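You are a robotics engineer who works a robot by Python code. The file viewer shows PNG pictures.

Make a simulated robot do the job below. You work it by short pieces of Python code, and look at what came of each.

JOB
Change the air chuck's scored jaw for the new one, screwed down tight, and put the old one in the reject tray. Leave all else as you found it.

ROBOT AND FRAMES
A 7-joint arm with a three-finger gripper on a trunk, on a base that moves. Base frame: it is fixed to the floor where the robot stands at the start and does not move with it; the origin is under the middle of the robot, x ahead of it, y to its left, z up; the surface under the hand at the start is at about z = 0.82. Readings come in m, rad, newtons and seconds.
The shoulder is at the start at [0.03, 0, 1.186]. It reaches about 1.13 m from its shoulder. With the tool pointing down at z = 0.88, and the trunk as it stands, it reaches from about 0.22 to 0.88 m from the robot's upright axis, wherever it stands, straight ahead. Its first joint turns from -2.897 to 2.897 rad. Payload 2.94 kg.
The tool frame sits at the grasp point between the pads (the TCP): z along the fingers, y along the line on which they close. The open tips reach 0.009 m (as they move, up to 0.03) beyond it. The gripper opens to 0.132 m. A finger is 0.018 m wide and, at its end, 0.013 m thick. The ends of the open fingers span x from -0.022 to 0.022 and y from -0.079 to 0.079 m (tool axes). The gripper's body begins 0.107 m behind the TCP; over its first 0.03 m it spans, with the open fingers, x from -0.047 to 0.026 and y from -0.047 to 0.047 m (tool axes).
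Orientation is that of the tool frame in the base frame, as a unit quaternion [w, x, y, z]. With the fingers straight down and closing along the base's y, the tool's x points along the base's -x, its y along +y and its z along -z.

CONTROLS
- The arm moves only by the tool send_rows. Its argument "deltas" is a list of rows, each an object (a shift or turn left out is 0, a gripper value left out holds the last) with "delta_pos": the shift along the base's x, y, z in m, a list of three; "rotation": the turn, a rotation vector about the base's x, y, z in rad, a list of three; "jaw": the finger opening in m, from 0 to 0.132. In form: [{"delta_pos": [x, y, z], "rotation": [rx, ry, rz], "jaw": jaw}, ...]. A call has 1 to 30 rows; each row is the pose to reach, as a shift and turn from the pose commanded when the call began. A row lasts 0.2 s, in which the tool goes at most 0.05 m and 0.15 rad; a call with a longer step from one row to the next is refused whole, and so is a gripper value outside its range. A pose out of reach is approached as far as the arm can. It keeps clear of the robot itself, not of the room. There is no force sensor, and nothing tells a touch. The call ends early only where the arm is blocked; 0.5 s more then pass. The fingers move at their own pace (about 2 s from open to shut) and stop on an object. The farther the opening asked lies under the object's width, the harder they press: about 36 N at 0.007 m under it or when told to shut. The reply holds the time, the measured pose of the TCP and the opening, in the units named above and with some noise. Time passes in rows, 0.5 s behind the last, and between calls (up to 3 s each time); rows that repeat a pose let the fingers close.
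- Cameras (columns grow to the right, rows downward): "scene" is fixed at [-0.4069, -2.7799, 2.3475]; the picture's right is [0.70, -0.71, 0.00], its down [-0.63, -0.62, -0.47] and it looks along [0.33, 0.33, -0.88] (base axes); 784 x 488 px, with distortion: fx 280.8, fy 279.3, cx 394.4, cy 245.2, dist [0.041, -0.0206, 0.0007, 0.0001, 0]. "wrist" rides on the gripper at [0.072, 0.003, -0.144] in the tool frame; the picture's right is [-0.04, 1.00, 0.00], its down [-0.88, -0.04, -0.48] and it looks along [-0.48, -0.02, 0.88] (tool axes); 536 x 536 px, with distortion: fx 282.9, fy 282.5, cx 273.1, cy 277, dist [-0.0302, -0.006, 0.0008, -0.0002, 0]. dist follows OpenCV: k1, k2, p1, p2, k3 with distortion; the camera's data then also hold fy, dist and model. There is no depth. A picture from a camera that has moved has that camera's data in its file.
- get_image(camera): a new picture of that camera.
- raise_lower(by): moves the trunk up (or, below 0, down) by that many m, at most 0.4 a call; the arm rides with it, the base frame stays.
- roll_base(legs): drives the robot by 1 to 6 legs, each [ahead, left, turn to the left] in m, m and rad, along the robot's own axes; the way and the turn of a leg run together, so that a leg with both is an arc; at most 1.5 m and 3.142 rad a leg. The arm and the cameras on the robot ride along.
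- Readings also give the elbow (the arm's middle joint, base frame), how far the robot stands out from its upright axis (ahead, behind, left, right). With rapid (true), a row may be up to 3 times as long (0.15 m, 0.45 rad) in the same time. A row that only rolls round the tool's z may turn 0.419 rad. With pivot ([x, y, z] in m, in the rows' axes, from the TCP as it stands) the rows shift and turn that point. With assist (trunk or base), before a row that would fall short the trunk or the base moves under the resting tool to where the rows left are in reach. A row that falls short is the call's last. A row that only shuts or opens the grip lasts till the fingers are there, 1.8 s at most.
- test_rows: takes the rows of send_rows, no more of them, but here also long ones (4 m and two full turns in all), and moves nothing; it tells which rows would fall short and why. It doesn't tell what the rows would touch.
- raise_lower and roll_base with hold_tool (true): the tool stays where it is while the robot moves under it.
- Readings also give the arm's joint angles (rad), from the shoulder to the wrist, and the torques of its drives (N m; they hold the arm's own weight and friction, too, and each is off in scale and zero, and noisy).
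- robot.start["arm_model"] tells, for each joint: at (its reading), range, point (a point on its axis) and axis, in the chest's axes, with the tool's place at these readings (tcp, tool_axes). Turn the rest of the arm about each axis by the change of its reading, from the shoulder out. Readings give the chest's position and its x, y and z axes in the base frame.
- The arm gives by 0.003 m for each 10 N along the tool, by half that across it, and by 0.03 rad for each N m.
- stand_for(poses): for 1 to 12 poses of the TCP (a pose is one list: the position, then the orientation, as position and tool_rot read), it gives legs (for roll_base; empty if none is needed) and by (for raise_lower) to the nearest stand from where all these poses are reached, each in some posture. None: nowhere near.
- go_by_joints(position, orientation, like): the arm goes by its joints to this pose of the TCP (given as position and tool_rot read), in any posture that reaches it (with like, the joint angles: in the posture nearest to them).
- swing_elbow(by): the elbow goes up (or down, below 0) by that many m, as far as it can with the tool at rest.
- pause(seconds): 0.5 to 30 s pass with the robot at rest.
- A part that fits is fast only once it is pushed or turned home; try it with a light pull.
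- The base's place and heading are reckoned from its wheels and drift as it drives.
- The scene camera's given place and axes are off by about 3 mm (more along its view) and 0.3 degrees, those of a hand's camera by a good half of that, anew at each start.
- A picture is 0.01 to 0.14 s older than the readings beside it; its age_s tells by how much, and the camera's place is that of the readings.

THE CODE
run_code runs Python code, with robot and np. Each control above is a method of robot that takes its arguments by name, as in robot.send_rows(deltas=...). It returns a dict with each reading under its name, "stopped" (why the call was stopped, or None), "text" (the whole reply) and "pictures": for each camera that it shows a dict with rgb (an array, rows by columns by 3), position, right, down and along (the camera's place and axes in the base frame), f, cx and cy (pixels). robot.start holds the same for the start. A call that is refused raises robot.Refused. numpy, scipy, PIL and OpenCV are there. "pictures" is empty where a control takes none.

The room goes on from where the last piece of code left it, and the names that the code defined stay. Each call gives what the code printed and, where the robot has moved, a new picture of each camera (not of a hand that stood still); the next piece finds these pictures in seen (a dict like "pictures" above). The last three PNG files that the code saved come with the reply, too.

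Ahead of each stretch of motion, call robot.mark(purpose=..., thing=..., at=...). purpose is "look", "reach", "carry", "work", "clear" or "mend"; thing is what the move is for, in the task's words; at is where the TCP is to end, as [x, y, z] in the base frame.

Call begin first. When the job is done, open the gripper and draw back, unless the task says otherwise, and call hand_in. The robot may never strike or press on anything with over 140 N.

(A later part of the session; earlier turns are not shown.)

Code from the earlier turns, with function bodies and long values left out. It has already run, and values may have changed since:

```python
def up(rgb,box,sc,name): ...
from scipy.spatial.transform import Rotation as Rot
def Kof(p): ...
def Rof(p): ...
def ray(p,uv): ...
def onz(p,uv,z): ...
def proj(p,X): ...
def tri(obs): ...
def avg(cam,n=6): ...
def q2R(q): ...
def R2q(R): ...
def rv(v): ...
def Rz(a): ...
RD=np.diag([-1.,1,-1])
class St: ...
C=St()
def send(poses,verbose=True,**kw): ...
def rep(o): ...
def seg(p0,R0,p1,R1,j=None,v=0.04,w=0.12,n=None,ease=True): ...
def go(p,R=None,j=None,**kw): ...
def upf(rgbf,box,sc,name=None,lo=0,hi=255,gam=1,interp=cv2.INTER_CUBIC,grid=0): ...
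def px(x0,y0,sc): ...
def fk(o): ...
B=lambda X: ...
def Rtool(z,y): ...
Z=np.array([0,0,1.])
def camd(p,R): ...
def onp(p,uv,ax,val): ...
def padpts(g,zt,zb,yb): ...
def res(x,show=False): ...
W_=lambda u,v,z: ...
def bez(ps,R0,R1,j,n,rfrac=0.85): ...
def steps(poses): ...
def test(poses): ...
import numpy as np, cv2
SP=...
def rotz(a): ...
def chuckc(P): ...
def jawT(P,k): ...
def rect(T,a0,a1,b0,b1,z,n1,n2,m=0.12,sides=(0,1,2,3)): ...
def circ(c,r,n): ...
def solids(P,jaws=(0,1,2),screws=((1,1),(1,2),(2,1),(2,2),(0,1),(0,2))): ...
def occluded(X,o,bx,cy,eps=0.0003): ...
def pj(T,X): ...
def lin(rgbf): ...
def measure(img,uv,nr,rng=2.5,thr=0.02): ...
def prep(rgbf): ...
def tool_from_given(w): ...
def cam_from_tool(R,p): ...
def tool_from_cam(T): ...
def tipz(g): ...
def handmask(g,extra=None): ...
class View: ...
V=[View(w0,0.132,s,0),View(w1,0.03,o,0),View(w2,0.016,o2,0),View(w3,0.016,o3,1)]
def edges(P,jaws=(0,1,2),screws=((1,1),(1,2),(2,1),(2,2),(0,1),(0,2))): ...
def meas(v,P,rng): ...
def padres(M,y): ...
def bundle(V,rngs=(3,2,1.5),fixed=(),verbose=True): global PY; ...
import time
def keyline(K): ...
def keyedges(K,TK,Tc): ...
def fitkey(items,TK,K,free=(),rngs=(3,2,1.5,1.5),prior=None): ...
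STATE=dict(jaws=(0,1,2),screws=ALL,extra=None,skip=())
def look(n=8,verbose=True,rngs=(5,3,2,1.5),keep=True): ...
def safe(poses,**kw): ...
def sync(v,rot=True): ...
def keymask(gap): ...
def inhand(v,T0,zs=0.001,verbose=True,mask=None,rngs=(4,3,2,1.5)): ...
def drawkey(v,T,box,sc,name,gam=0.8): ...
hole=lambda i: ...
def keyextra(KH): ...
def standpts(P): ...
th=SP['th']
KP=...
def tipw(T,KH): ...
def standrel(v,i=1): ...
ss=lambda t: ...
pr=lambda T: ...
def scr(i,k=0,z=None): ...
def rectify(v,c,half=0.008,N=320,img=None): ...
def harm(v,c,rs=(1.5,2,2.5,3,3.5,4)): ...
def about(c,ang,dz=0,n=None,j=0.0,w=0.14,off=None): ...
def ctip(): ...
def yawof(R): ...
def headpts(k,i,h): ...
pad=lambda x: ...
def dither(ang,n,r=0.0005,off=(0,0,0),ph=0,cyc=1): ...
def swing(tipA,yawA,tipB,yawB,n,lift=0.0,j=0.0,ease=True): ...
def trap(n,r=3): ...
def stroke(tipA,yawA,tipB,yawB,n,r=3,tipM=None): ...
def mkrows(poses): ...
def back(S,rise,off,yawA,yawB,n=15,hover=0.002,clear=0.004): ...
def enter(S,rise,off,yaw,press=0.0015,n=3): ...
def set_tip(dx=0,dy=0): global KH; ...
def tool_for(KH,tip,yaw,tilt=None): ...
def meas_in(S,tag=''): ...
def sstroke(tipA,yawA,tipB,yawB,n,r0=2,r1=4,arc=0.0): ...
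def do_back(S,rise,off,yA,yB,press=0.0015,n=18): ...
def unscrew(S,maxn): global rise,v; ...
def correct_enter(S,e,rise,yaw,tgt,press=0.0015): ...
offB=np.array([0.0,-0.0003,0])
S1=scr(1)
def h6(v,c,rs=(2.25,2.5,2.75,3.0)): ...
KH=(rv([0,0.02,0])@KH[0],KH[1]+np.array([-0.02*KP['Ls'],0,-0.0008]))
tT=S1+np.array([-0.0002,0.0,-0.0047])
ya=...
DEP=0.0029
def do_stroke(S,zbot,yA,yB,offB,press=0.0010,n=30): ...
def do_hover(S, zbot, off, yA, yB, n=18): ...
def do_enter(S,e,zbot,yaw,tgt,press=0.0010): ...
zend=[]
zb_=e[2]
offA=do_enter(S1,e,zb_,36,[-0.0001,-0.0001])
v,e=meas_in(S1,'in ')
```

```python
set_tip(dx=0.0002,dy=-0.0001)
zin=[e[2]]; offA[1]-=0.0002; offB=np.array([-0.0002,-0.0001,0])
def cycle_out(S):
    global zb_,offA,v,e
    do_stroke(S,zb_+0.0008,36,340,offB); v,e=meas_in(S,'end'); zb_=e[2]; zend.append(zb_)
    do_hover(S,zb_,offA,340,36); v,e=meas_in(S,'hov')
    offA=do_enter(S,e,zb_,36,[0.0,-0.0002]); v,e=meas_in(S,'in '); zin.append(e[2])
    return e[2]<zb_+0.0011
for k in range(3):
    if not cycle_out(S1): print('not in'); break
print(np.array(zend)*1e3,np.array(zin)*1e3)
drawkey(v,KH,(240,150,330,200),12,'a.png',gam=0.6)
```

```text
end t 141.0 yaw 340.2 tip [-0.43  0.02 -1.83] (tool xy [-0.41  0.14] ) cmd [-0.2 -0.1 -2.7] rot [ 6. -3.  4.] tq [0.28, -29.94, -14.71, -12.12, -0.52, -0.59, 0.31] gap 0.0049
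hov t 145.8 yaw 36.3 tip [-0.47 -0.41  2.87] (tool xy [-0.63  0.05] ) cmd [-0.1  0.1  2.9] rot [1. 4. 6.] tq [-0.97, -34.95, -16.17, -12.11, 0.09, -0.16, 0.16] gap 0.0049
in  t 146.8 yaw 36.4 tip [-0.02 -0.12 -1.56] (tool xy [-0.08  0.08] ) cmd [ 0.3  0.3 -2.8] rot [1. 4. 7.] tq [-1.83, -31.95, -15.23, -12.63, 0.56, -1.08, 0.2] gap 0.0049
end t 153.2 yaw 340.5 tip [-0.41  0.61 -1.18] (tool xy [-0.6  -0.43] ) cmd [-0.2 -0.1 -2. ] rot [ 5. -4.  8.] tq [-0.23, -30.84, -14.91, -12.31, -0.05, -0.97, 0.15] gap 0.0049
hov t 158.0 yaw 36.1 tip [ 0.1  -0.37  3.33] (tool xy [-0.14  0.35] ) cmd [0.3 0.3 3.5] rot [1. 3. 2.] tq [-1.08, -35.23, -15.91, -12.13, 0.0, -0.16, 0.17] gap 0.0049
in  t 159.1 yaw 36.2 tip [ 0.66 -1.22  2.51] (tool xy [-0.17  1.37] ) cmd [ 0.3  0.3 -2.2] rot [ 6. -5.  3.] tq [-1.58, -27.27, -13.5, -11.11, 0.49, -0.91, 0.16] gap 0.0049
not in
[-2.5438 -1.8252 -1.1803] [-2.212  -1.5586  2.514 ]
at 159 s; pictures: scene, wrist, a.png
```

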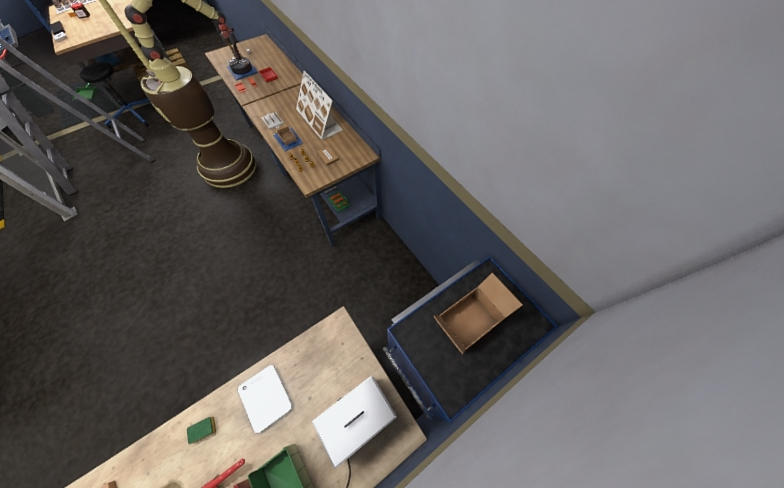

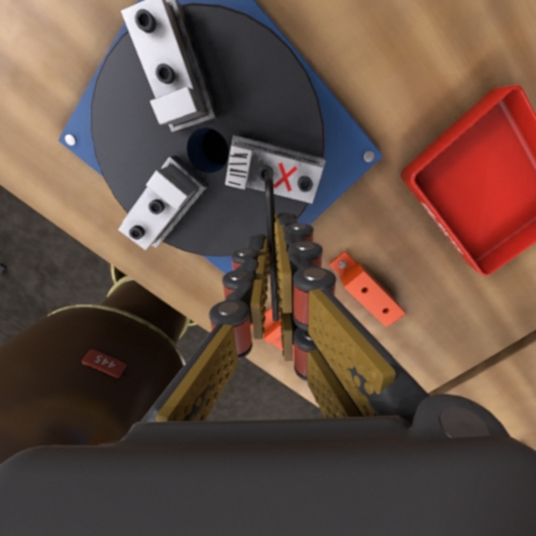

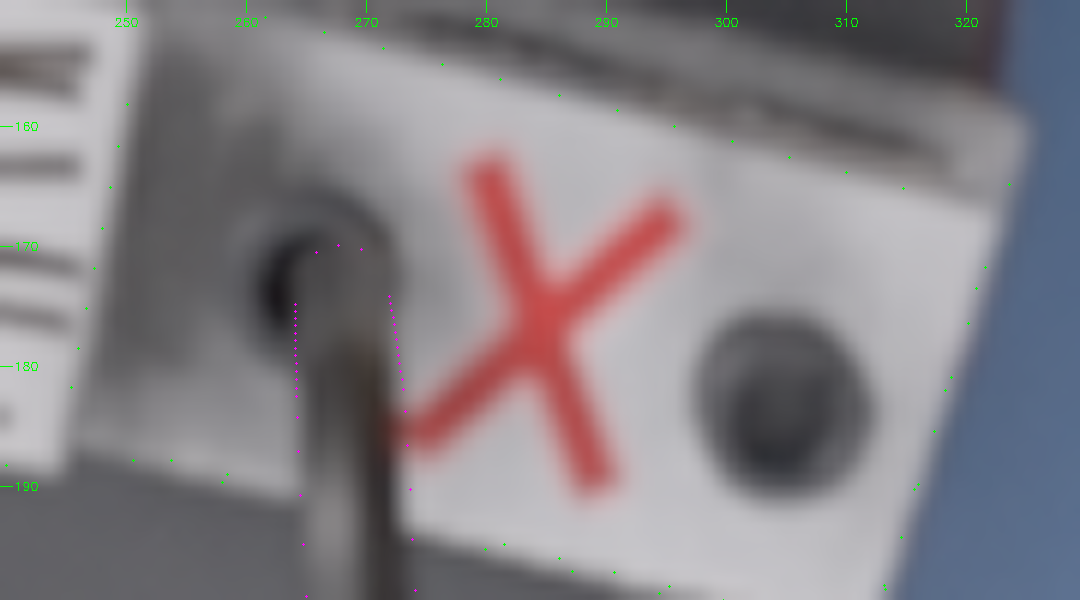

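```python
robot.mark(purpose='mend',thing="scored jaw's inner screw",at=list(C.p))
safe([(C.p+Z*0.0035,C.R,0.0),(C.p+Z*0.0062,C.R,0.0)],verbose=False)
v,e=meas_in(S1,'hov'); print(C.last['joint angles'],C.last['chest position'],C.last['position'])
for k in range(2):
    C.last=robot.pause(seconds=0.5)
    v,e=meas_in(S1,'hov'); print(C.last['joint angles'],C.last['chest position'],C.last['position'])
```

```text
hov t 159.9 yaw 36.2 tip [0.23 0.21 3.41] (tool xy [ 0.31 -0.04] ) cmd [0.3 0.3 4. ] rot [1. 3. 3.] tq [-0.33, -34.72, -15.98, -12.28, 0.15, -0.07, 0.13] gap 0.0049
[0.141, 0.173, 0.593, 1.635, -0.002, 0.74, 2.368] [-0.0752, 0.0007, 1.1698] [0.4806, -0.0747, 0.9753]
hov t 160.4 yaw 36.1 tip [ 0.23 -0.    3.54] (tool xy [0.18 0.13] ) cmd [0.3 0.3 4. ] rot [1. 4. 3.] tq [-0.82, -35.48, -15.91, -12.39, 0.04, -0.08, 0.21] gap 0.0049
[0.141, 0.173, 0.593, 1.635, 0.0, 0.74, 2.368] [-0.0752, 0.0006, 1.1698] [0.4806, -0.0749, 0.9753]
hov t 160.9 yaw 36.1 tip [ 0.16 -0.03  3.58] (tool xy [0.1  0.11] ) cmd [0.3 0.3 4. ] rot [1. 3. 2.] tq [-1.02, -34.55, -15.84, -12.6, 0.04, -0.09, 0.17] gap 0.0049
[0.141, 0.173, 0.593, 1.635, 0.0, 0.74, 2.368] [-0.0752, 0.0006, 1.1698] [0.4806, -0.0749, 0.9754]
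at 161 s; pictures: scene, wrist
```

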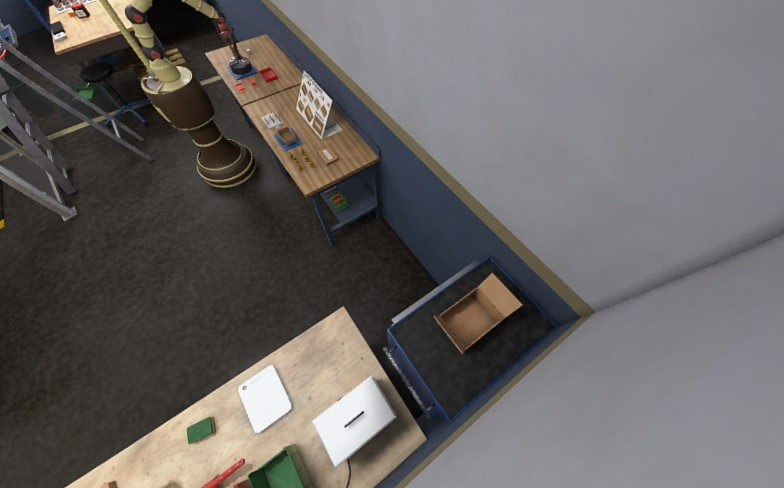

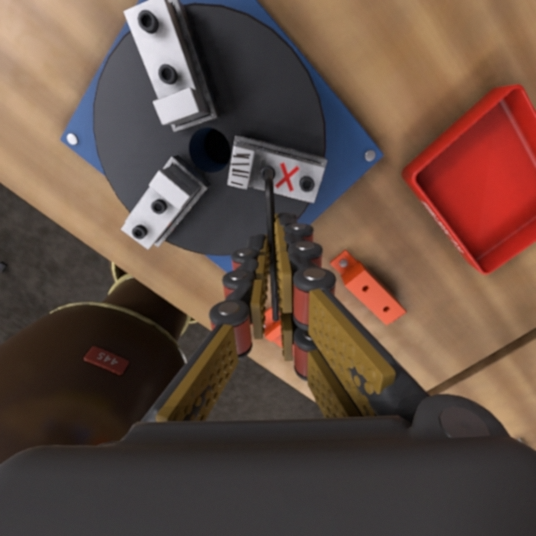

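```python
def soft_enter(S,off,zbot,ya,yb,press=0.0010):
    top=zbot+0.0036
    zs=[top+0.0003,top-0.0006,top-0.0012,top-0.0017,top-0.0030,zbot-press]
    ys=np.interp(range(6),[0,3,5],[ya,ya+(yb-ya)*0.8,yb])
    return [(*tool_for(KH,S+off+Z*z,np.deg2rad(y)),0.0) for z,y in zip(zs,ys)]
robot.mark(purpose='work',thing="scored jaw's inner screw",at=list(C.p-Z*0.006))
offA=np.array([0.0002,0.0003,0])
safe(soft_enter(S1,offA,zb_+0.0002,35,36),verbose=False)
v,e=meas_in(S1,'in '); zin[-1]=e[2]
def do_return(S,zbot,off,yA,ya,yb,n=18):
    t0=ctip(); z1=S[2]+zbot+0.0065; t1=np.r_[t0[:2],z1]; tU=S+off+Z*(zbot+0.0075)
    ps=[(C.p+Z*(z1-t0[2])*0.5,C.R,0.0),(C.p+Z*(z1-t0[2]),C.R,0.0)]+sstroke(t1,yA,tU,ya,n,1,6,0.0)
    ps+=[(*tool_for(KH,tU-Z*0.002,np.deg2rad(ya)),0.0)]+soft_enter(S,off,zbot,ya,yb)
    safe(ps,rapid=True,verbose=False)
def cycle_out(S):
    global zb_,v,e
    do_stroke(S,zb_+0.0008,36,340,offB); v,e=meas_in(S,'end'); zb_=e[2]; zend.append(zb_)
    do_return(S,zb_+0.0002,offA,340,32,36); v,e=meas_in(S,'in '); zin.append(e[2])
    return e[2]<zb_+0.0011
if e[2]<zb_+0.0011:
    print(cycle_out(S1))
print(np.array(zend)*1e3,np.array(zin)*1e3)
drawkey(v,KH,(240,150,330,200),12,'a.png',gam=0.6)
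```

```text
in  t 162.5 yaw 36.5 tip [-0.44 -0.27 -1.21] (tool xy [-0.51 -0.03] ) cmd [ 0.2  0.3 -2. ] rot [7. 7. 8.] tq [0.97, -34.6, -15.89, -11.84, -0.45, -0.28, 0.3] gap 0.0049
end t 168.9 yaw 340.4 tip [-0.6   0.84 -0.71] (tool xy [-0.85 -0.59] ) cmd [-0.2 -0.1 -1.4] rot [ 4. -3.  7.] tq [0.45, -30.27, -14.82, -12.91, 0.1, -1.35, 0.09] gap 0.0049
in  t 174.5 yaw 35.8 tip [ 1.39 -0.49  2.96] (tool xy [0.86 1.2 ] ) cmd [ 0.2  0.3 -1.5] rot [ 6. -3. -4.] tq [-1.84, -27.07, -13.37, -11.0, 0.54, -0.87, 0.2] gap 0.0049
False
[-2.5438 -1.8252 -1.1803 -0.7143] [-2.212  -1.5586 -1.2061  2.9608]
at 175 s; pictures: scene, wrist, a.png
```

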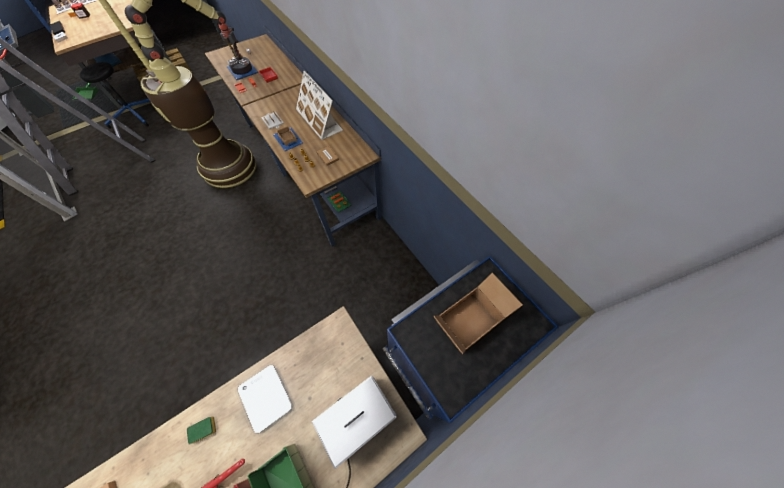

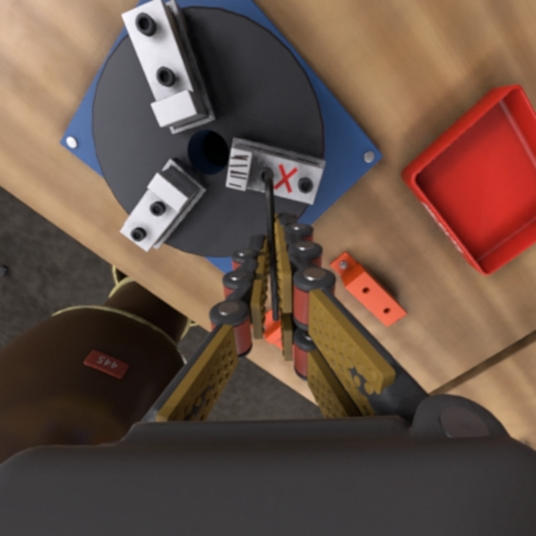

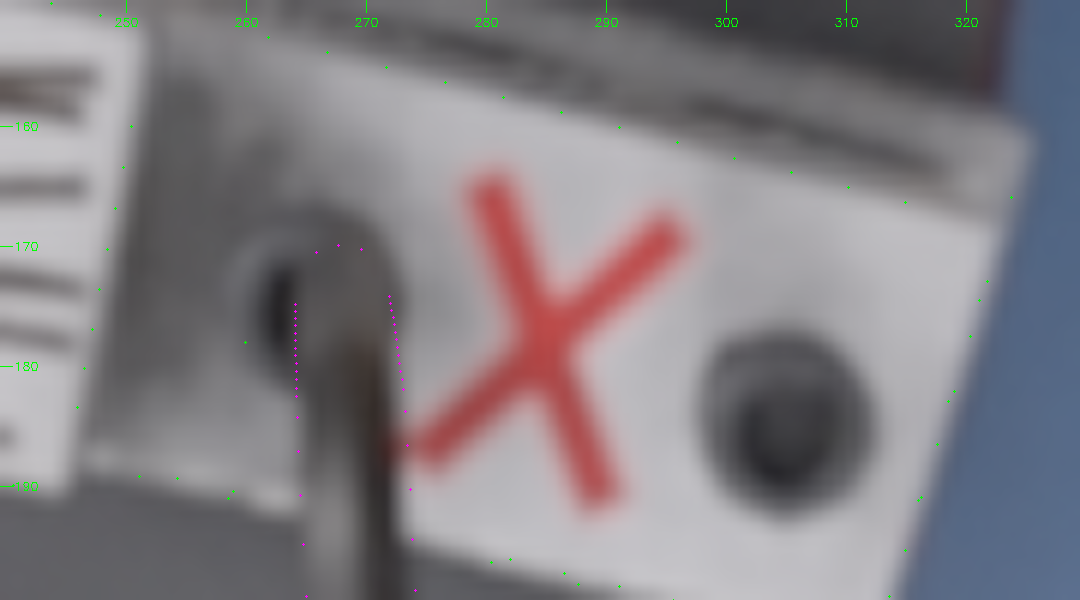

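```python
robot.mark(purpose='mend',thing="scored jaw's inner screw",at=list(C.p))
safe([(C.p+Z*0.0035,C.R,0.0),(C.p+Z*0.0058,C.R,0.0)],verbose=False)
v,e=meas_in(S1,'hov')
drawkey(v,KH,(240,150,330,200),12,'a.png',gam=0.6)
off=ctip()-S1; off[2]=0; off[:2]+=np.array([-0.0002,0.0])-e[:2]
robot.mark(purpose='work',thing="scored jaw's inner screw",at=list(C.p-Z*0.006))
safe(soft_enter(S1,off,zb_,36,36),verbose=False)
v,e=meas_in(S1,'in '); zin[-1]=e[2]
drawkey(v,KH,(240,150,330,200),12,'b.png',gam=0.6)
```

```text
hov t 175.5 yaw 36.2 tip [0.94 0.32 3.  ] (tool xy [0.94 0.29] ) cmd [0.2 0.3 4.3] rot [2. 6. 4.] tq [-1.34, -35.47, -16.27, -12.17, -0.03, 0.1, 0.21] gap 0.0049
in  t 176.9 yaw 36.4 tip [-0.91 -0.11 -0.83] (tool xy [-0.79 -0.44] ) cmd [-0.9 -0.  -1.7] rot [3. 7. 7.] tq [0.33, -33.31, -15.39, -13.04, 0.05, -0.71, 0.24] gap 0.0049
at 177 s; pictures: scene, wrist, a.png, b.png
```

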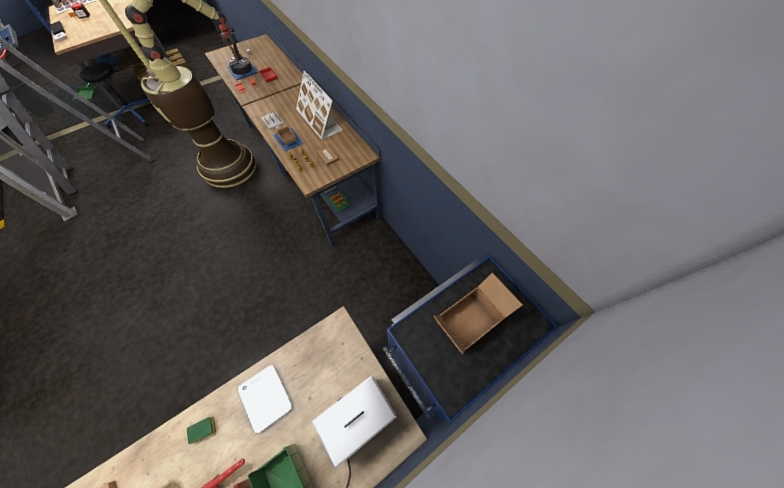

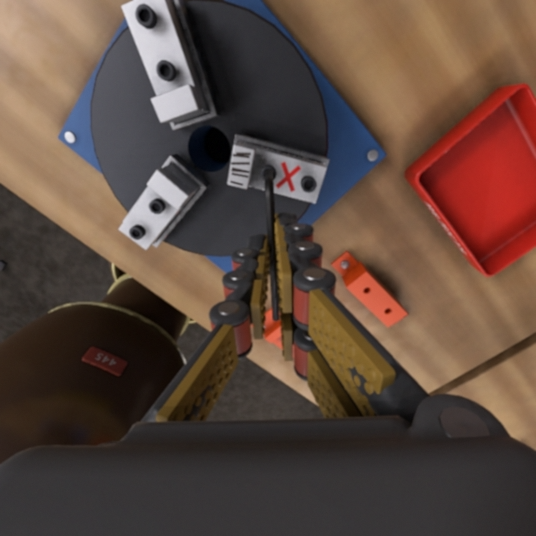

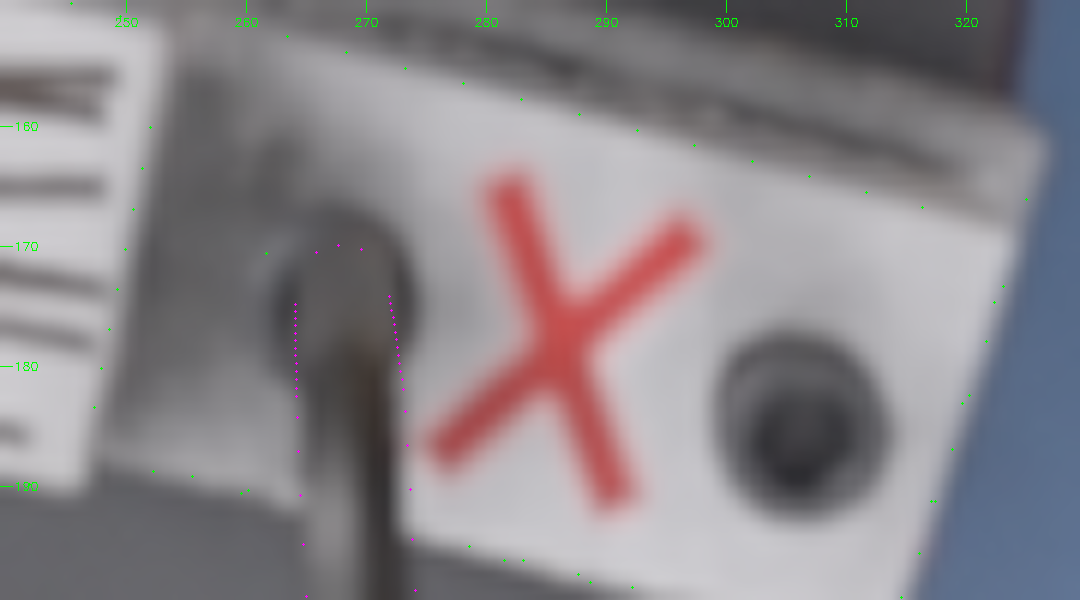

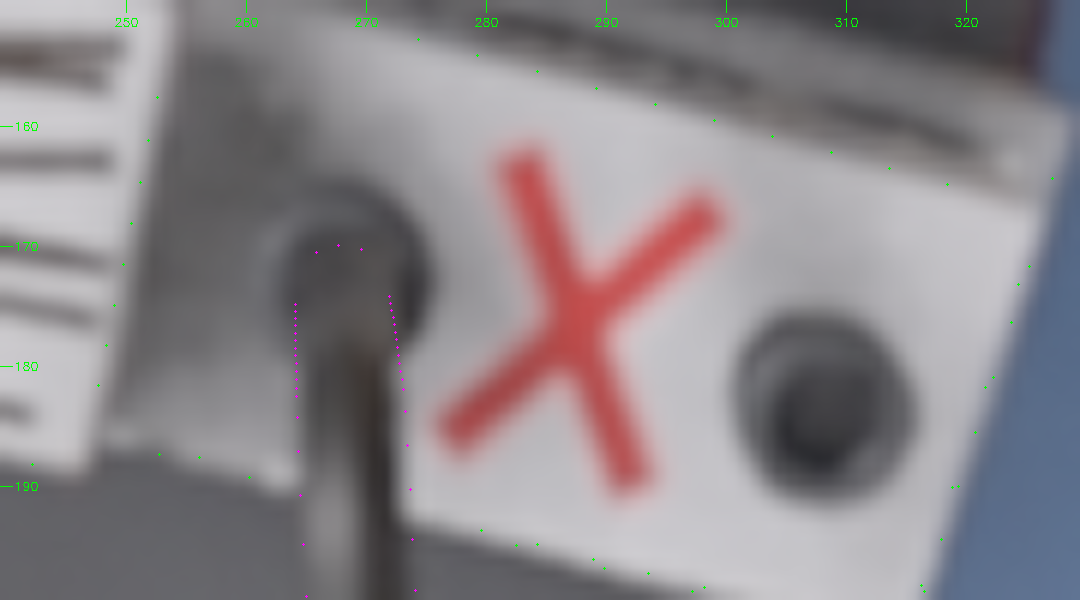

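```python
def pivot_fix(dx):
    global KH
    ph=dx/KP['Ls']; R=rv([0,ph,0]); c=np.array([0,0,KH[1][2]])
    KH=(R@KH[0],c+R@(KH[1]-c))
pivot_fix(0.0007); set_tip(dy=0.0002); print(KH[1]+KH[0][:,2]*KP['Ls'],KH[0][:,2])
e=tipw(v.T,KH)-S1; print(e*1e3); zb_=e[2]
do_stroke(S1,zb_+0.0002,36,342,offB,press=0.0009); v,e=meas_in(S1,'end')
drawkey(v,KH,(220,150,310,215),12,'a.png',gam=0.6)
```

```text
[ 0.0416 -0.001   0.048 ] [ 0.0463 -0.0251  0.9986]
[-0.2269  0.1326  0.0366]
end t 183.4 yaw 342.1 tip [-0.33 -0.11  0.43] (tool xy [-0.28  0.2 ] ) cmd [-0.2 -0.1 -0.7] rot [ 2. -1.  2.] tq [-0.51, -32.39, -15.03, -11.83, 0.09, -0.09, 0.2] gap 0.0049
at 183 s; pictures: scene, wrist, a.png
```

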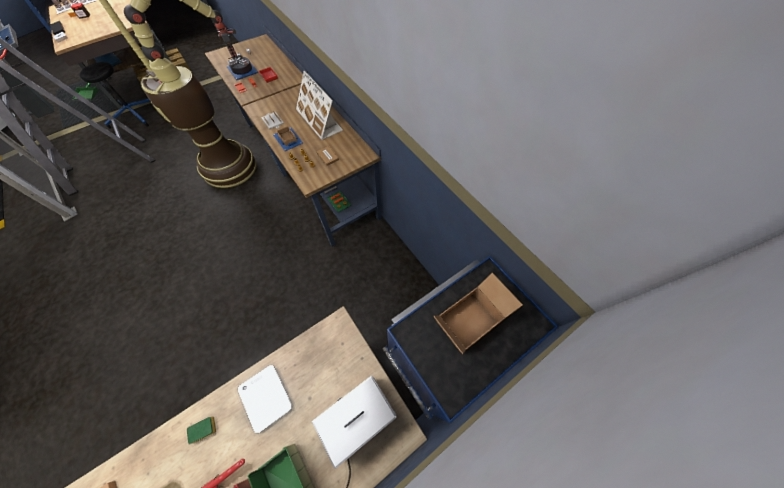

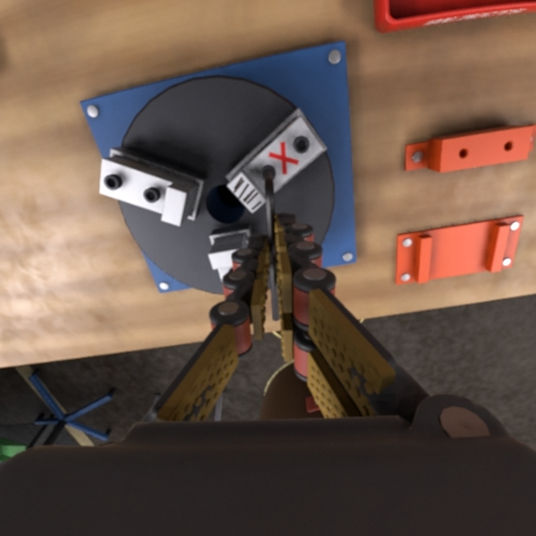

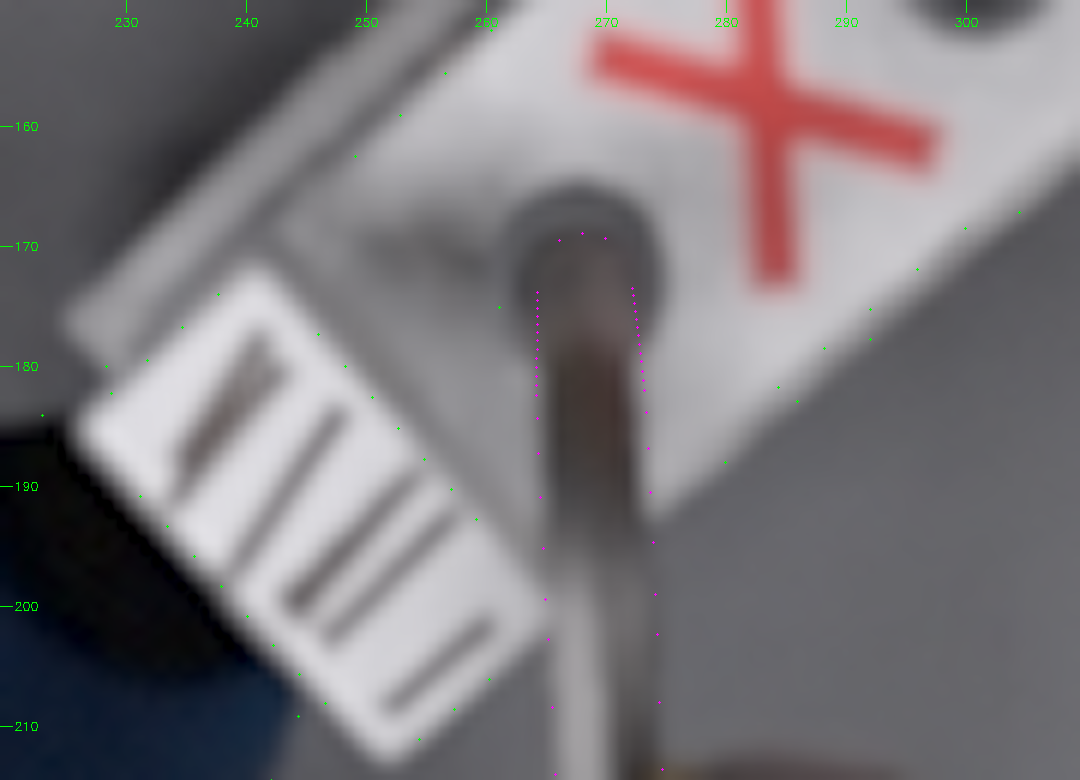

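```python
zb_=e[2]; set_tip(dx=0.0002)
def do_return2(S,zbot,off,yA,ya,yb,n=18):
    # back to the start angle and only as deep as the chamfer, so a miss presses lightly
    t0=ctip(); z1=S[2]+zbot+0.0065; t1=np.r_[t0[:2],z1]; tU=S+off+Z*(zbot+0.0075)
    ps=[(C.p+Z*(z1-t0[2])*0.5,C.R,0.0),(C.p+Z*(z1-t0[2]),C.R,0.0)]+sstroke(t1,yA,tU,ya,n,1,6,0.0)
    ps+=[(*tool_for(KH,tU-Z*0.002,np.deg2rad(ya)),0.0)]+soft_enter(S,off,zbot,ya,yb)[:4]
    safe(ps,rapid=True,verbose=False)
do_return2(S1,zb_,np.array([0.0,0.0003,0]),342,154,159,n=13); v,e=meas_in(S1,'mouth')
drawkey(v,KH,(220,150,310,215),12,'a.png',gam=0.6)
```

```text
mouth t 187.6 yaw 158.1 tip [-0.32 -0.22  3.06] (tool xy [ 0.22 -0.33] ) cmd [0.  0.3 2.3] rot [1. 3. 1.] tq [-1.09, -40.43, -17.23, -13.29, 0.04, 0.03, 0.15] gap 0.0049
at 188 s; pictures: scene, wrist, a.png
```

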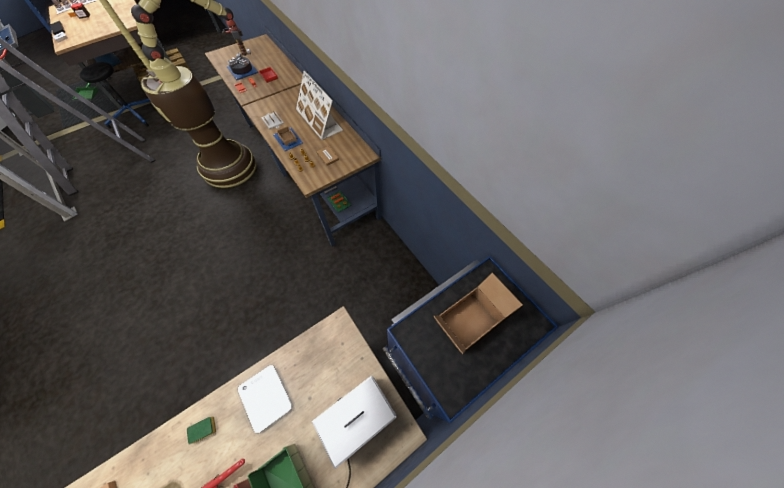

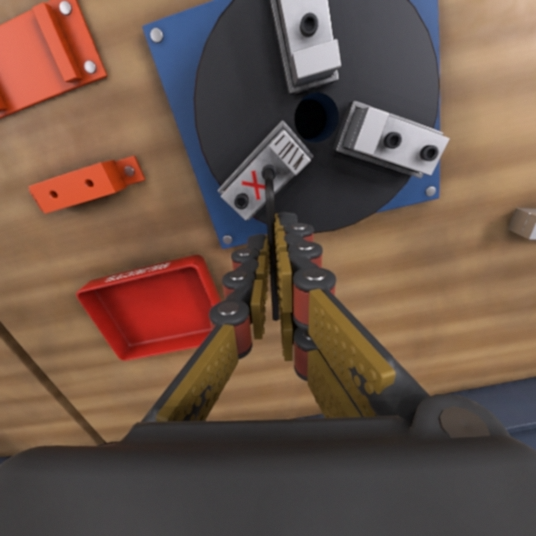

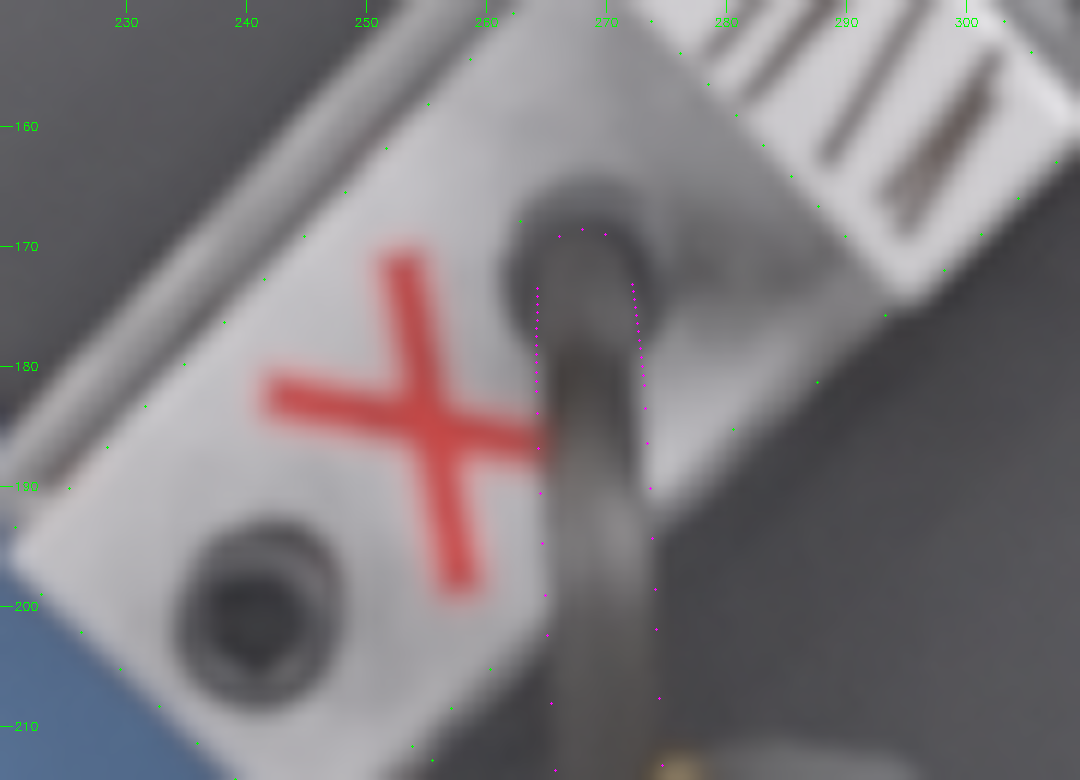

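```python
t0=ctip(); tE=np.r_[t0[:2],S1[2]+zb_-0.0009]
safe(sstroke(t0,158,tE,159,2,0,0),verbose=False); v,e=meas_in(S1,'in ')
if e[2]<zb_+0.0011:
    do_stroke(S1,zb_,159,342,offB,press=0.0009,n=19); v,e=meas_in(S1,'end')
drawkey(v,KH,(220,150,310,215),12,'a.png',gam=0.6)
```

```text
in  t 188.4 yaw 158.8 tip [-0.36  0.07  0.73] (tool xy [ 0.36 -0.07] ) cmd [ 0.   0.3 -0.5] rot [ 1.  1. -3.] tq [-1.62, -39.37, -16.58, -12.38, 0.07, 0.24, 0.19] gap 0.0049
end t 192.8 yaw 342.3 tip [-0.5  -0.73  0.22] (tool xy [-0.26  0.85] ) cmd [-0.2 -0.1 -0.5] rot [7. 1. 6.] tq [0.6, -32.7, -14.83, -11.01, -0.27, 0.06, 0.3] gap 0.0049
at 193 s; pictures: scene, wrist, a.png
```

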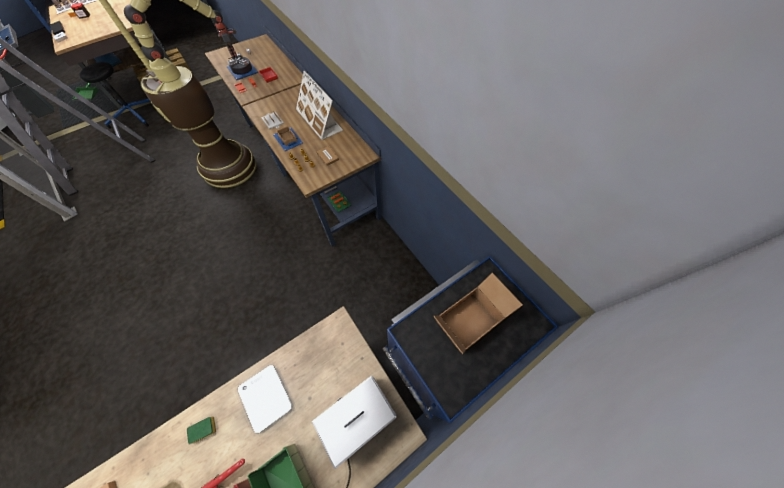

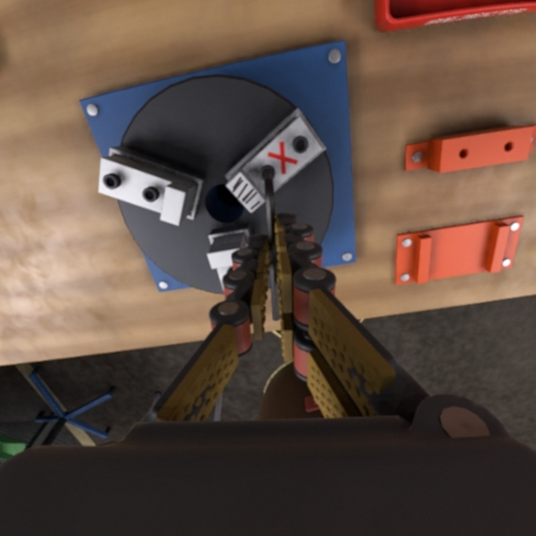

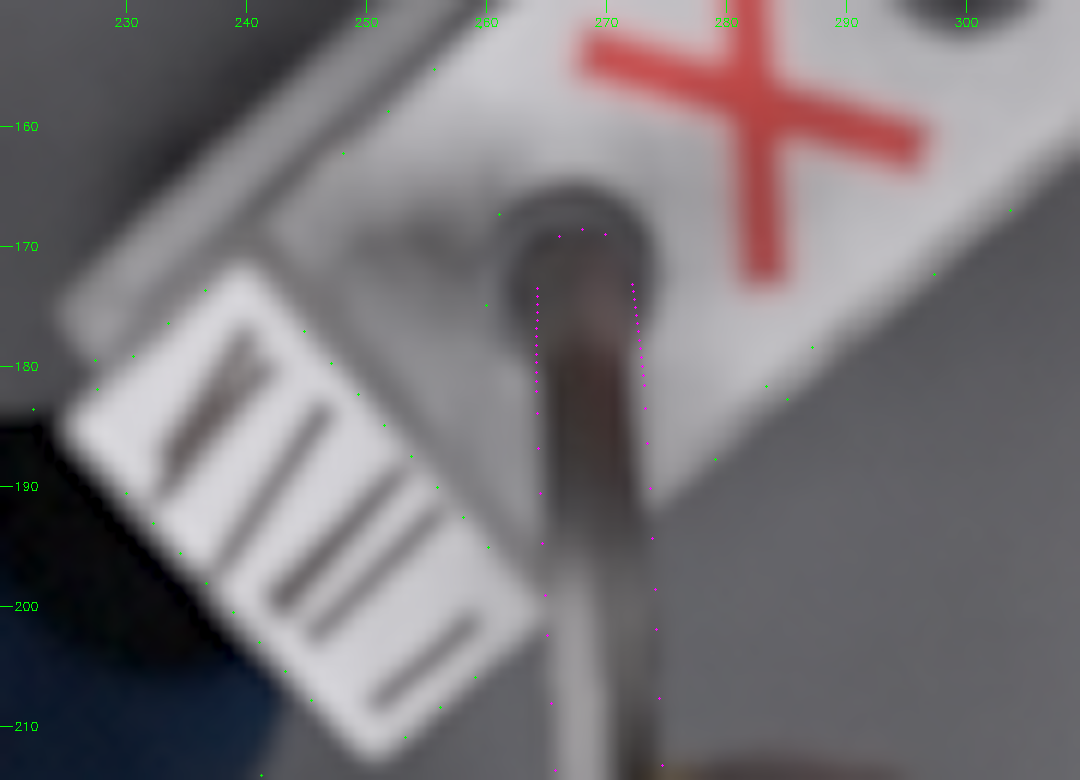

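```python
def tool_for_key(KH,tip,yaw,droop=0.0):
    Rw=Rz(yaw)@np.diag([1.,-1,-1])@rv([0,droop,0]); R=Rw@KH[0].T
    return np.array(tip)-R@(KH[1]+KH[0][:,2]*KP['Ls']),R
STATE['screws']=((1,1),(1,2),(2,1),(2,2))
H1=hole(1); ykey=th+np.pi
p1,R1=tool_for_key(KH,H1+np.array([0.0002,0.0002,0.003]),ykey)
robot.mark(purpose='carry',thing='hex key',at=list(p1-Z*0.022))
t0=ctip(); n=17; ps=[(C.p+Z*0.003,C.R,0.0),(C.p+Z*0.008,C.R,0.0)]
tps=bez([t0+Z*0.008,t0+Z*0.03,np.r_[H1[:2],0.99],np.r_[H1[:2],0.90],H1+np.array([0.0002,0.0002,0.003])],RD,RD,0,n)
for i,(t,_,_) in enumerate(tps):
    u=ss((i+1)/(n-2)); y=np.deg2rad(342+(np.rad2deg(ykey)-342)*u)
    R=Rz(y)@np.diag([1.,-1,-1])@rv(Rot.from_matrix(KH[0].T).as_rotvec()*u)
    ps.append((t-R@(KH[1]+KH[0][:,2]*KP['Ls']),R,0.0))
print(steps(ps))
KPts=np.array([KH[1]+KH[0]@np.array(q) for q in ([0,0,KP['Ls']],[-KP['Ll'],0,0])]+[[x,y,.028] for x in(-.022,.022) for y in(-.016,.016)])
def clearance(ps,Pts):
    cc=chuckc(SP);out=[]
    for p,R,_ in ps:
        X=p+Pts@R.T; r_=np.linalg.norm(X[:,:2]-cc[:2],axis=1); out.append(round(float(np.min(np.where(r_<0.10,X[:,2]-0.9305,X[:,2]-0.846)))*1e3))
    return out
print(clearance(ps,KPts))
safe(ps+[ps[-1]],rapid=True)
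v=look(6); print('tip-hole',(tipw(v.T,KH)-H1)*1e3)
drawkey(v,KH,(235,145,305,205),14,'a.png',gam=0.7)
```

```text
(np.float64(0.02905415093532025), np.float64(0.300305548404253))
[-4, 1, 1, 4, 8, 13, 18, 22, 44, 40, 42, 82, 67, 50, 34, 21, 10, 4, 2]
t 197.4 pos [ 0.4988 -0.2217  0.899 ] err mm [-0.2 -1.1  0.9] rot mrad [-9.  1.  5.] gap 0.0049 
   q [0.396, 0.374, 0.602, 1.501, 0.051, 0.62, -0.264] tq [-1.12, -40.2, -16.77, -11.55, 0.1, -0.02, 0.15]
fit (118, 0.149) tool-cmd mm [ 0.4 -1.1  1. ] mrad [-7.  1.  2.] | tool-given [ 0.3 -0.5  0.1] [-5. -2.  0.]
tip-hole [ 0.5193 -1.3162  4.0291]
at 197 s; pictures: scene, wrist, a.png
```

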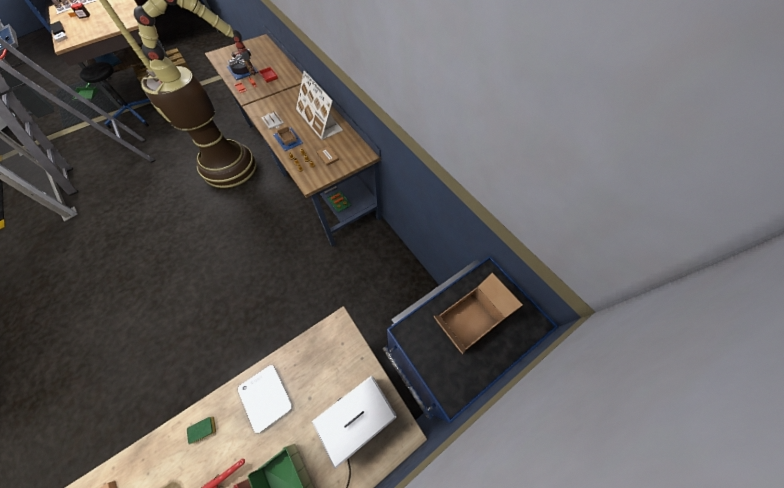

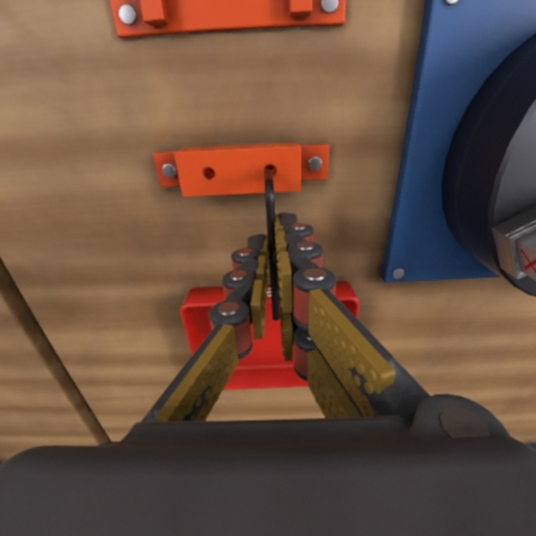

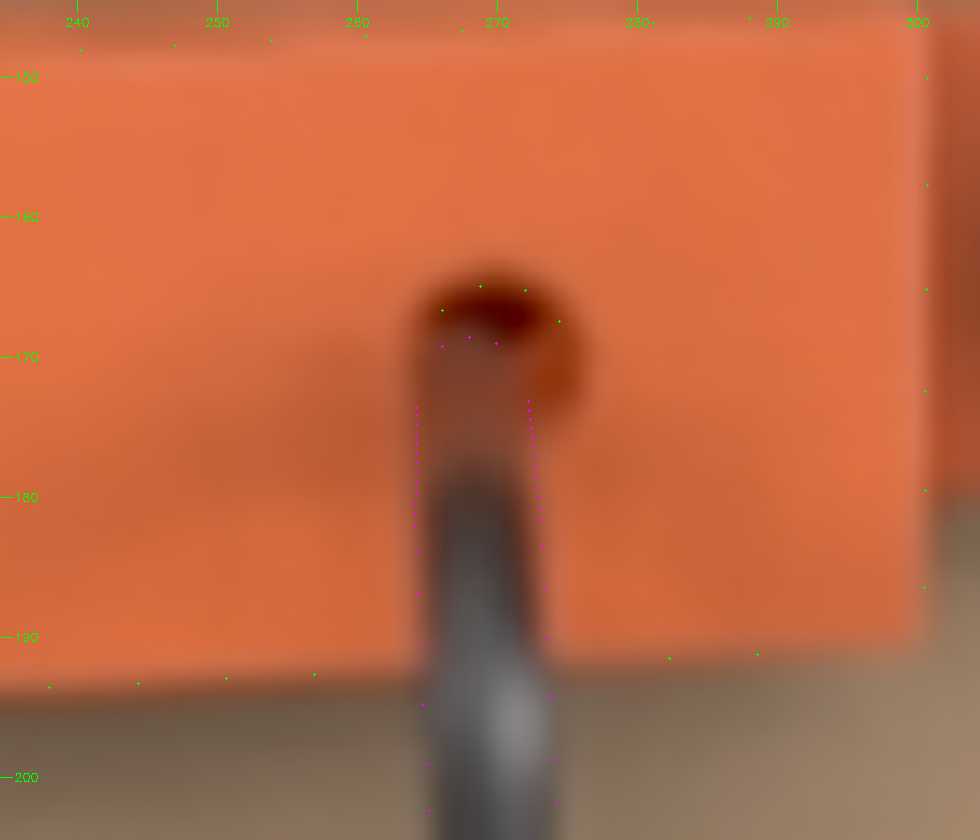

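```python
d=np.array([-0.0002,0.0012,0])
safe([(C.p+d-Z*z,C.R,0.0) for z in (0.0015,0.0035,0.0055,0.0075)],verbose=False)
v=look(5,keep=False); e=tipw(v.T,KH)-H1; print(e*1e3,C.last['joint torques'])
if e[2]<-0.0022:
    safe(seg(C.p,C.R,C.p-Z*(0.0195+e[2])-np.r_[e[:2],0]*0.5,C.R,0.0,n=4))
    robot.mark(purpose='clear',thing='hex key',at=list(C.p+Z*0.1))
    safe([(C.p,C.R,0.018)])
    v=look(5); vpark=v
    drawkey(v,KH,(220,145,320,330),6,'a.png',gam=0.7)
```

```text
fit (114, 0.146) tool-cmd mm [ 0.  -0.3  0.9] mrad [-6.  3.  1.] | tool-given [-0.3 -0.7  0.1] [-2. -1. -1.]
[-0.1144  0.6997 -3.5717] [-1.62, -40.75, -15.99, -10.71, 0.36, 0.17, 0.26]
t 199.6 pos [ 0.4994 -0.2192  0.8757] err mm [0.5 0.5 1. ] rot mrad [-5.  1. -1.] gap 0.0049 
   q [0.396, 0.401, 0.621, 1.494, 0.061, 0.579, -0.269] tq [-2.84, -39.58, -15.78, -10.11, 0.68, 0.63, 0.31]
t 200.3 pos [ 0.4989 -0.2174  0.876 ] err mm [0.  2.3 1.3] rot mrad [-3.  3.  1.] gap 0.018 
   q [0.394, 0.403, 0.621, 1.494, 0.061, 0.579, -0.267] tq [-0.45, -40.59, -16.51, -11.35, 0.29, -0.02, 0.22]
fit (101, 0.139) tool-cmd mm [-0.5  0.9  0.6] mrad [-3.  2. -2.] | tool-given [ 0.  -1.   0.2] [-2.  1. -1.]
at 200 s; pictures: scene, wrist, a.png
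```

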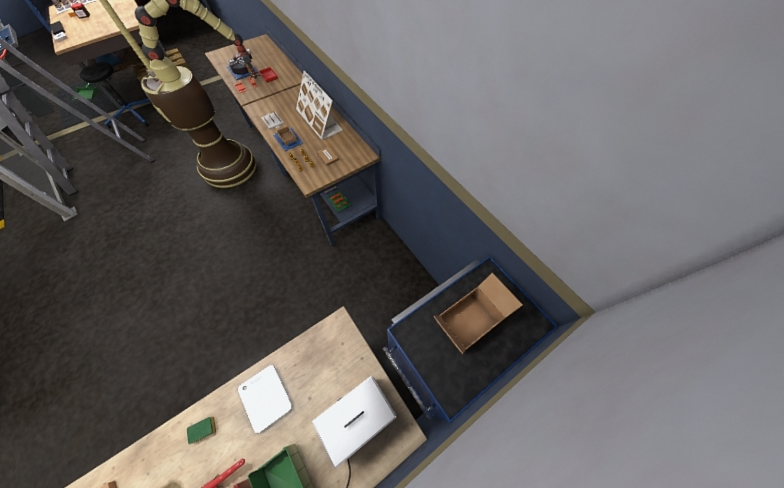

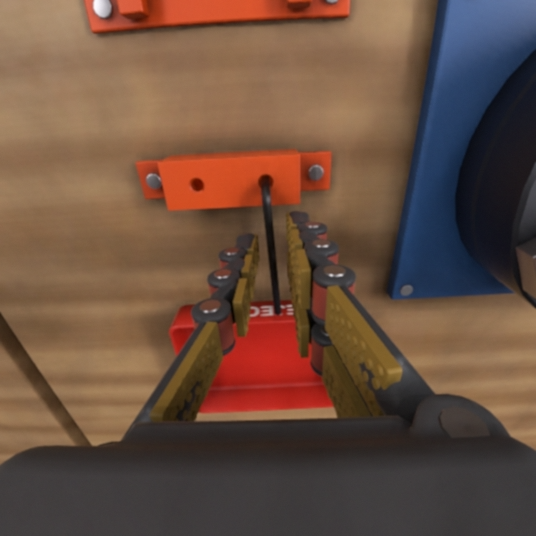

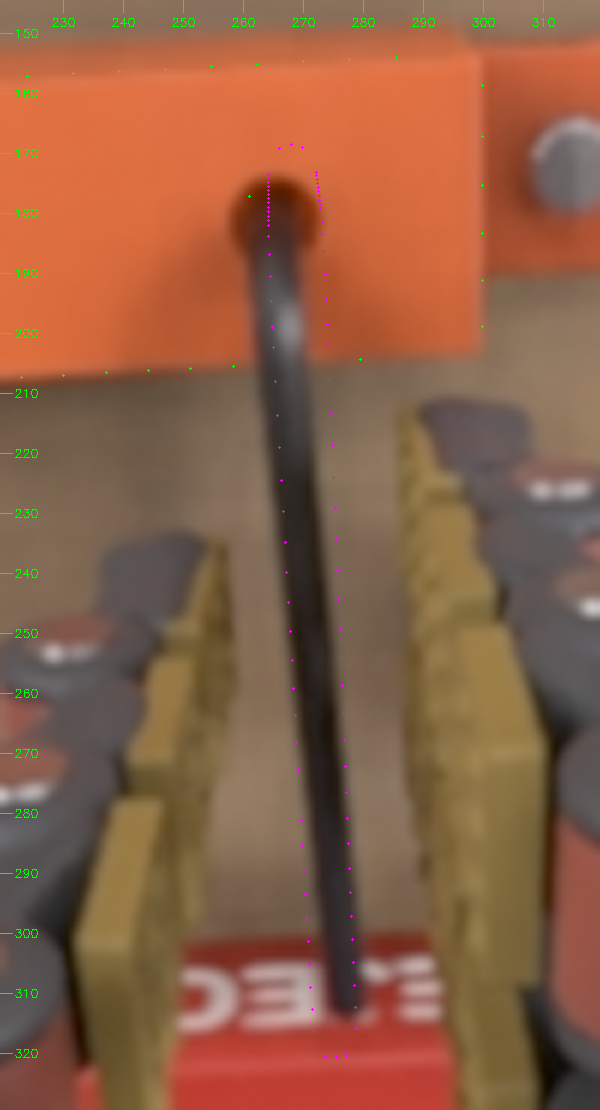

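```python
for vv in V:
    if vv.o['time_s']>40: vv.screws=((1,1),(1,2),(2,1),(2,2),(0,1))
    if hasattr(vv,'ks'): del vv.ks
print([(i,vv.o['time_s']) for i,vv in enumerate(V)])
SP['zh']=0.9227
sub=[V[i] for i in (0,1,2,4,6,10,12,13,16,19,20,21,22,24,30)]
t0=time.time(); bundle(sub,(2,1.5)); print(time.time()-t0)
th=SP['th'];RB=rotz(th);ex,ey=RB[:,0],RB[:,1]
```

```text
[(0, 0.0), (1, 2.6), (2, 5.5), (3, 7.9), (4, 9.8), (5, 13.1), (6, 18.3), (7, 19.6), (8, 20.4), (9, 22.3), (10, 25.8), (11, 27.0), (12, 28.3), (13, 31.3), (14, 32.3), (15, 33.3), (16, 35.7), (17, 37.0), (18, 38.5), (19, 39.2), (20, 41.0), (21, 43.4), (22, 45.0), (23, 47.9), (24, 50.3), (25, 51.1), (26, 56.8), (27, 60.6), (28, 61.2), (29, 62.5), (30, 197.4), (31, 200.3)]
{'th': -177.6, 'pu0': 391.1, 'pu1': 589.5, 'pv0': -34.2, 'pv1': 194.4, 'pz': 831.6, 'cu': 490.5, 'cv': 79.9, 'cr': 86.9, 'cz': 885.5, 'br': 15.7, 'phi': -1225.3, 'j0': 21.9, 'j1': 81.5, 'j2': 34.6, 'jw': 12.0, 'zb': 918.2, 'zt': 930.1, 's0': 18.4, 's1': 85.0, 'sw': 16.0, 'zs': 900.6, 'r1': 45.8, 'r2': 71.7, 'hr': 4.7, 'zh': 922.8, 'tu': 490.3, 'tv': -149.0, 'tl': 39.8, 'tw': 14.0, 'tz': 845.2, 'thv': 20.0, 'thr': 3.5, 'ru0': 349.2, 'ru1': 411.5, 'rv0': -216.1, 'rv1': -81.8, 'rz': 823.8, 'rlz': 833.5, 'rlu0': 352.6, 'rlu1': 408.3, 'rlv0': -195.6, 'rlv1': -102.3, 'rlw': 11.7, 'ztab': 820.8}
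mount [ 0.0689  0.0037 -0.1404] [ 0.0008 -0.0023 -0.0002] G [-0.0006 -0.0011  0.    ] -1.4229541929858941e-05 pads [ 7.5203 24.6655 27.1834  1.0455  0.0665  1.1087]
488 0.22 vs given [0.8 0.1 0.1] [-1.  0.  2.] vs reading [-0.3  0.  -0.4]
402 0.13 vs given [-1.1  0.2 -0.5] [ 1.  2. -2.] vs reading [ 0.4 -0.4 -1. ]
123 0.16 vs given [ 0.3 -0.3  0. ] [ 0. -1. -1.] vs reading [ 0.1 -0.2  0.4]
117 0.2 vs given [-0.1  1.2 -0.1] [1. 0. 0.] vs reading [ 0.3  0.6 -0.4]
300 0.32 vs given [-0.1 -0.9 -0.2] [-1. -0. -2.] vs reading [-1.4  1.4 -0.3]
105 0.12 vs given [-0.5  0.9 -0.2] [0. 0. 2.] vs reading [-0.5  0.6  0.3]
131 0.12 vs given [ 0.9 -1.3 -0.1] [-1. -0.  1.] vs reading [ 0.4  0.6 -0.7]
378 0.16 vs given [ 0.2 -0.3 -0.2] [-0.  1.  1.] vs reading [ 0.1  0.4 -0.2]
305 0.15 vs given [ 0.5 -0.4 -0.1] [0. 1. 0.] vs reading [-1.2 -0.3 -1. ]
214 0.11 vs given [-0.2  0.4 -0.7] [-0.  1.  0.] vs reading [-0.7  0.2  0.2]
165 0.14 vs given [ 0.1 -0.3  0.5] [ 1.  1. -1.] vs reading [-0.5  1.   0.1]
201 0.17 vs given [-0.8 -0.3  0.1] [1. 1. 1.] vs reading [1.8 0.8 0.8]
383 0.16 vs given [0.3 0.9 0.5] [ 1. -2. -1.] vs reading [-1.   1.  -0.7]
319 0.16 vs given [-0.6  0.   0.4] [1. 1. 1.] vs reading [0.7 0.1 0.4]
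121 0.15 vs given [ 0.3 -0.2  0.4] [-0.  1.  0.] vs reading [1.1 0.9 0.4]
32.883824586868286
at 200 s; pictures: none, as the robot has not moved
```

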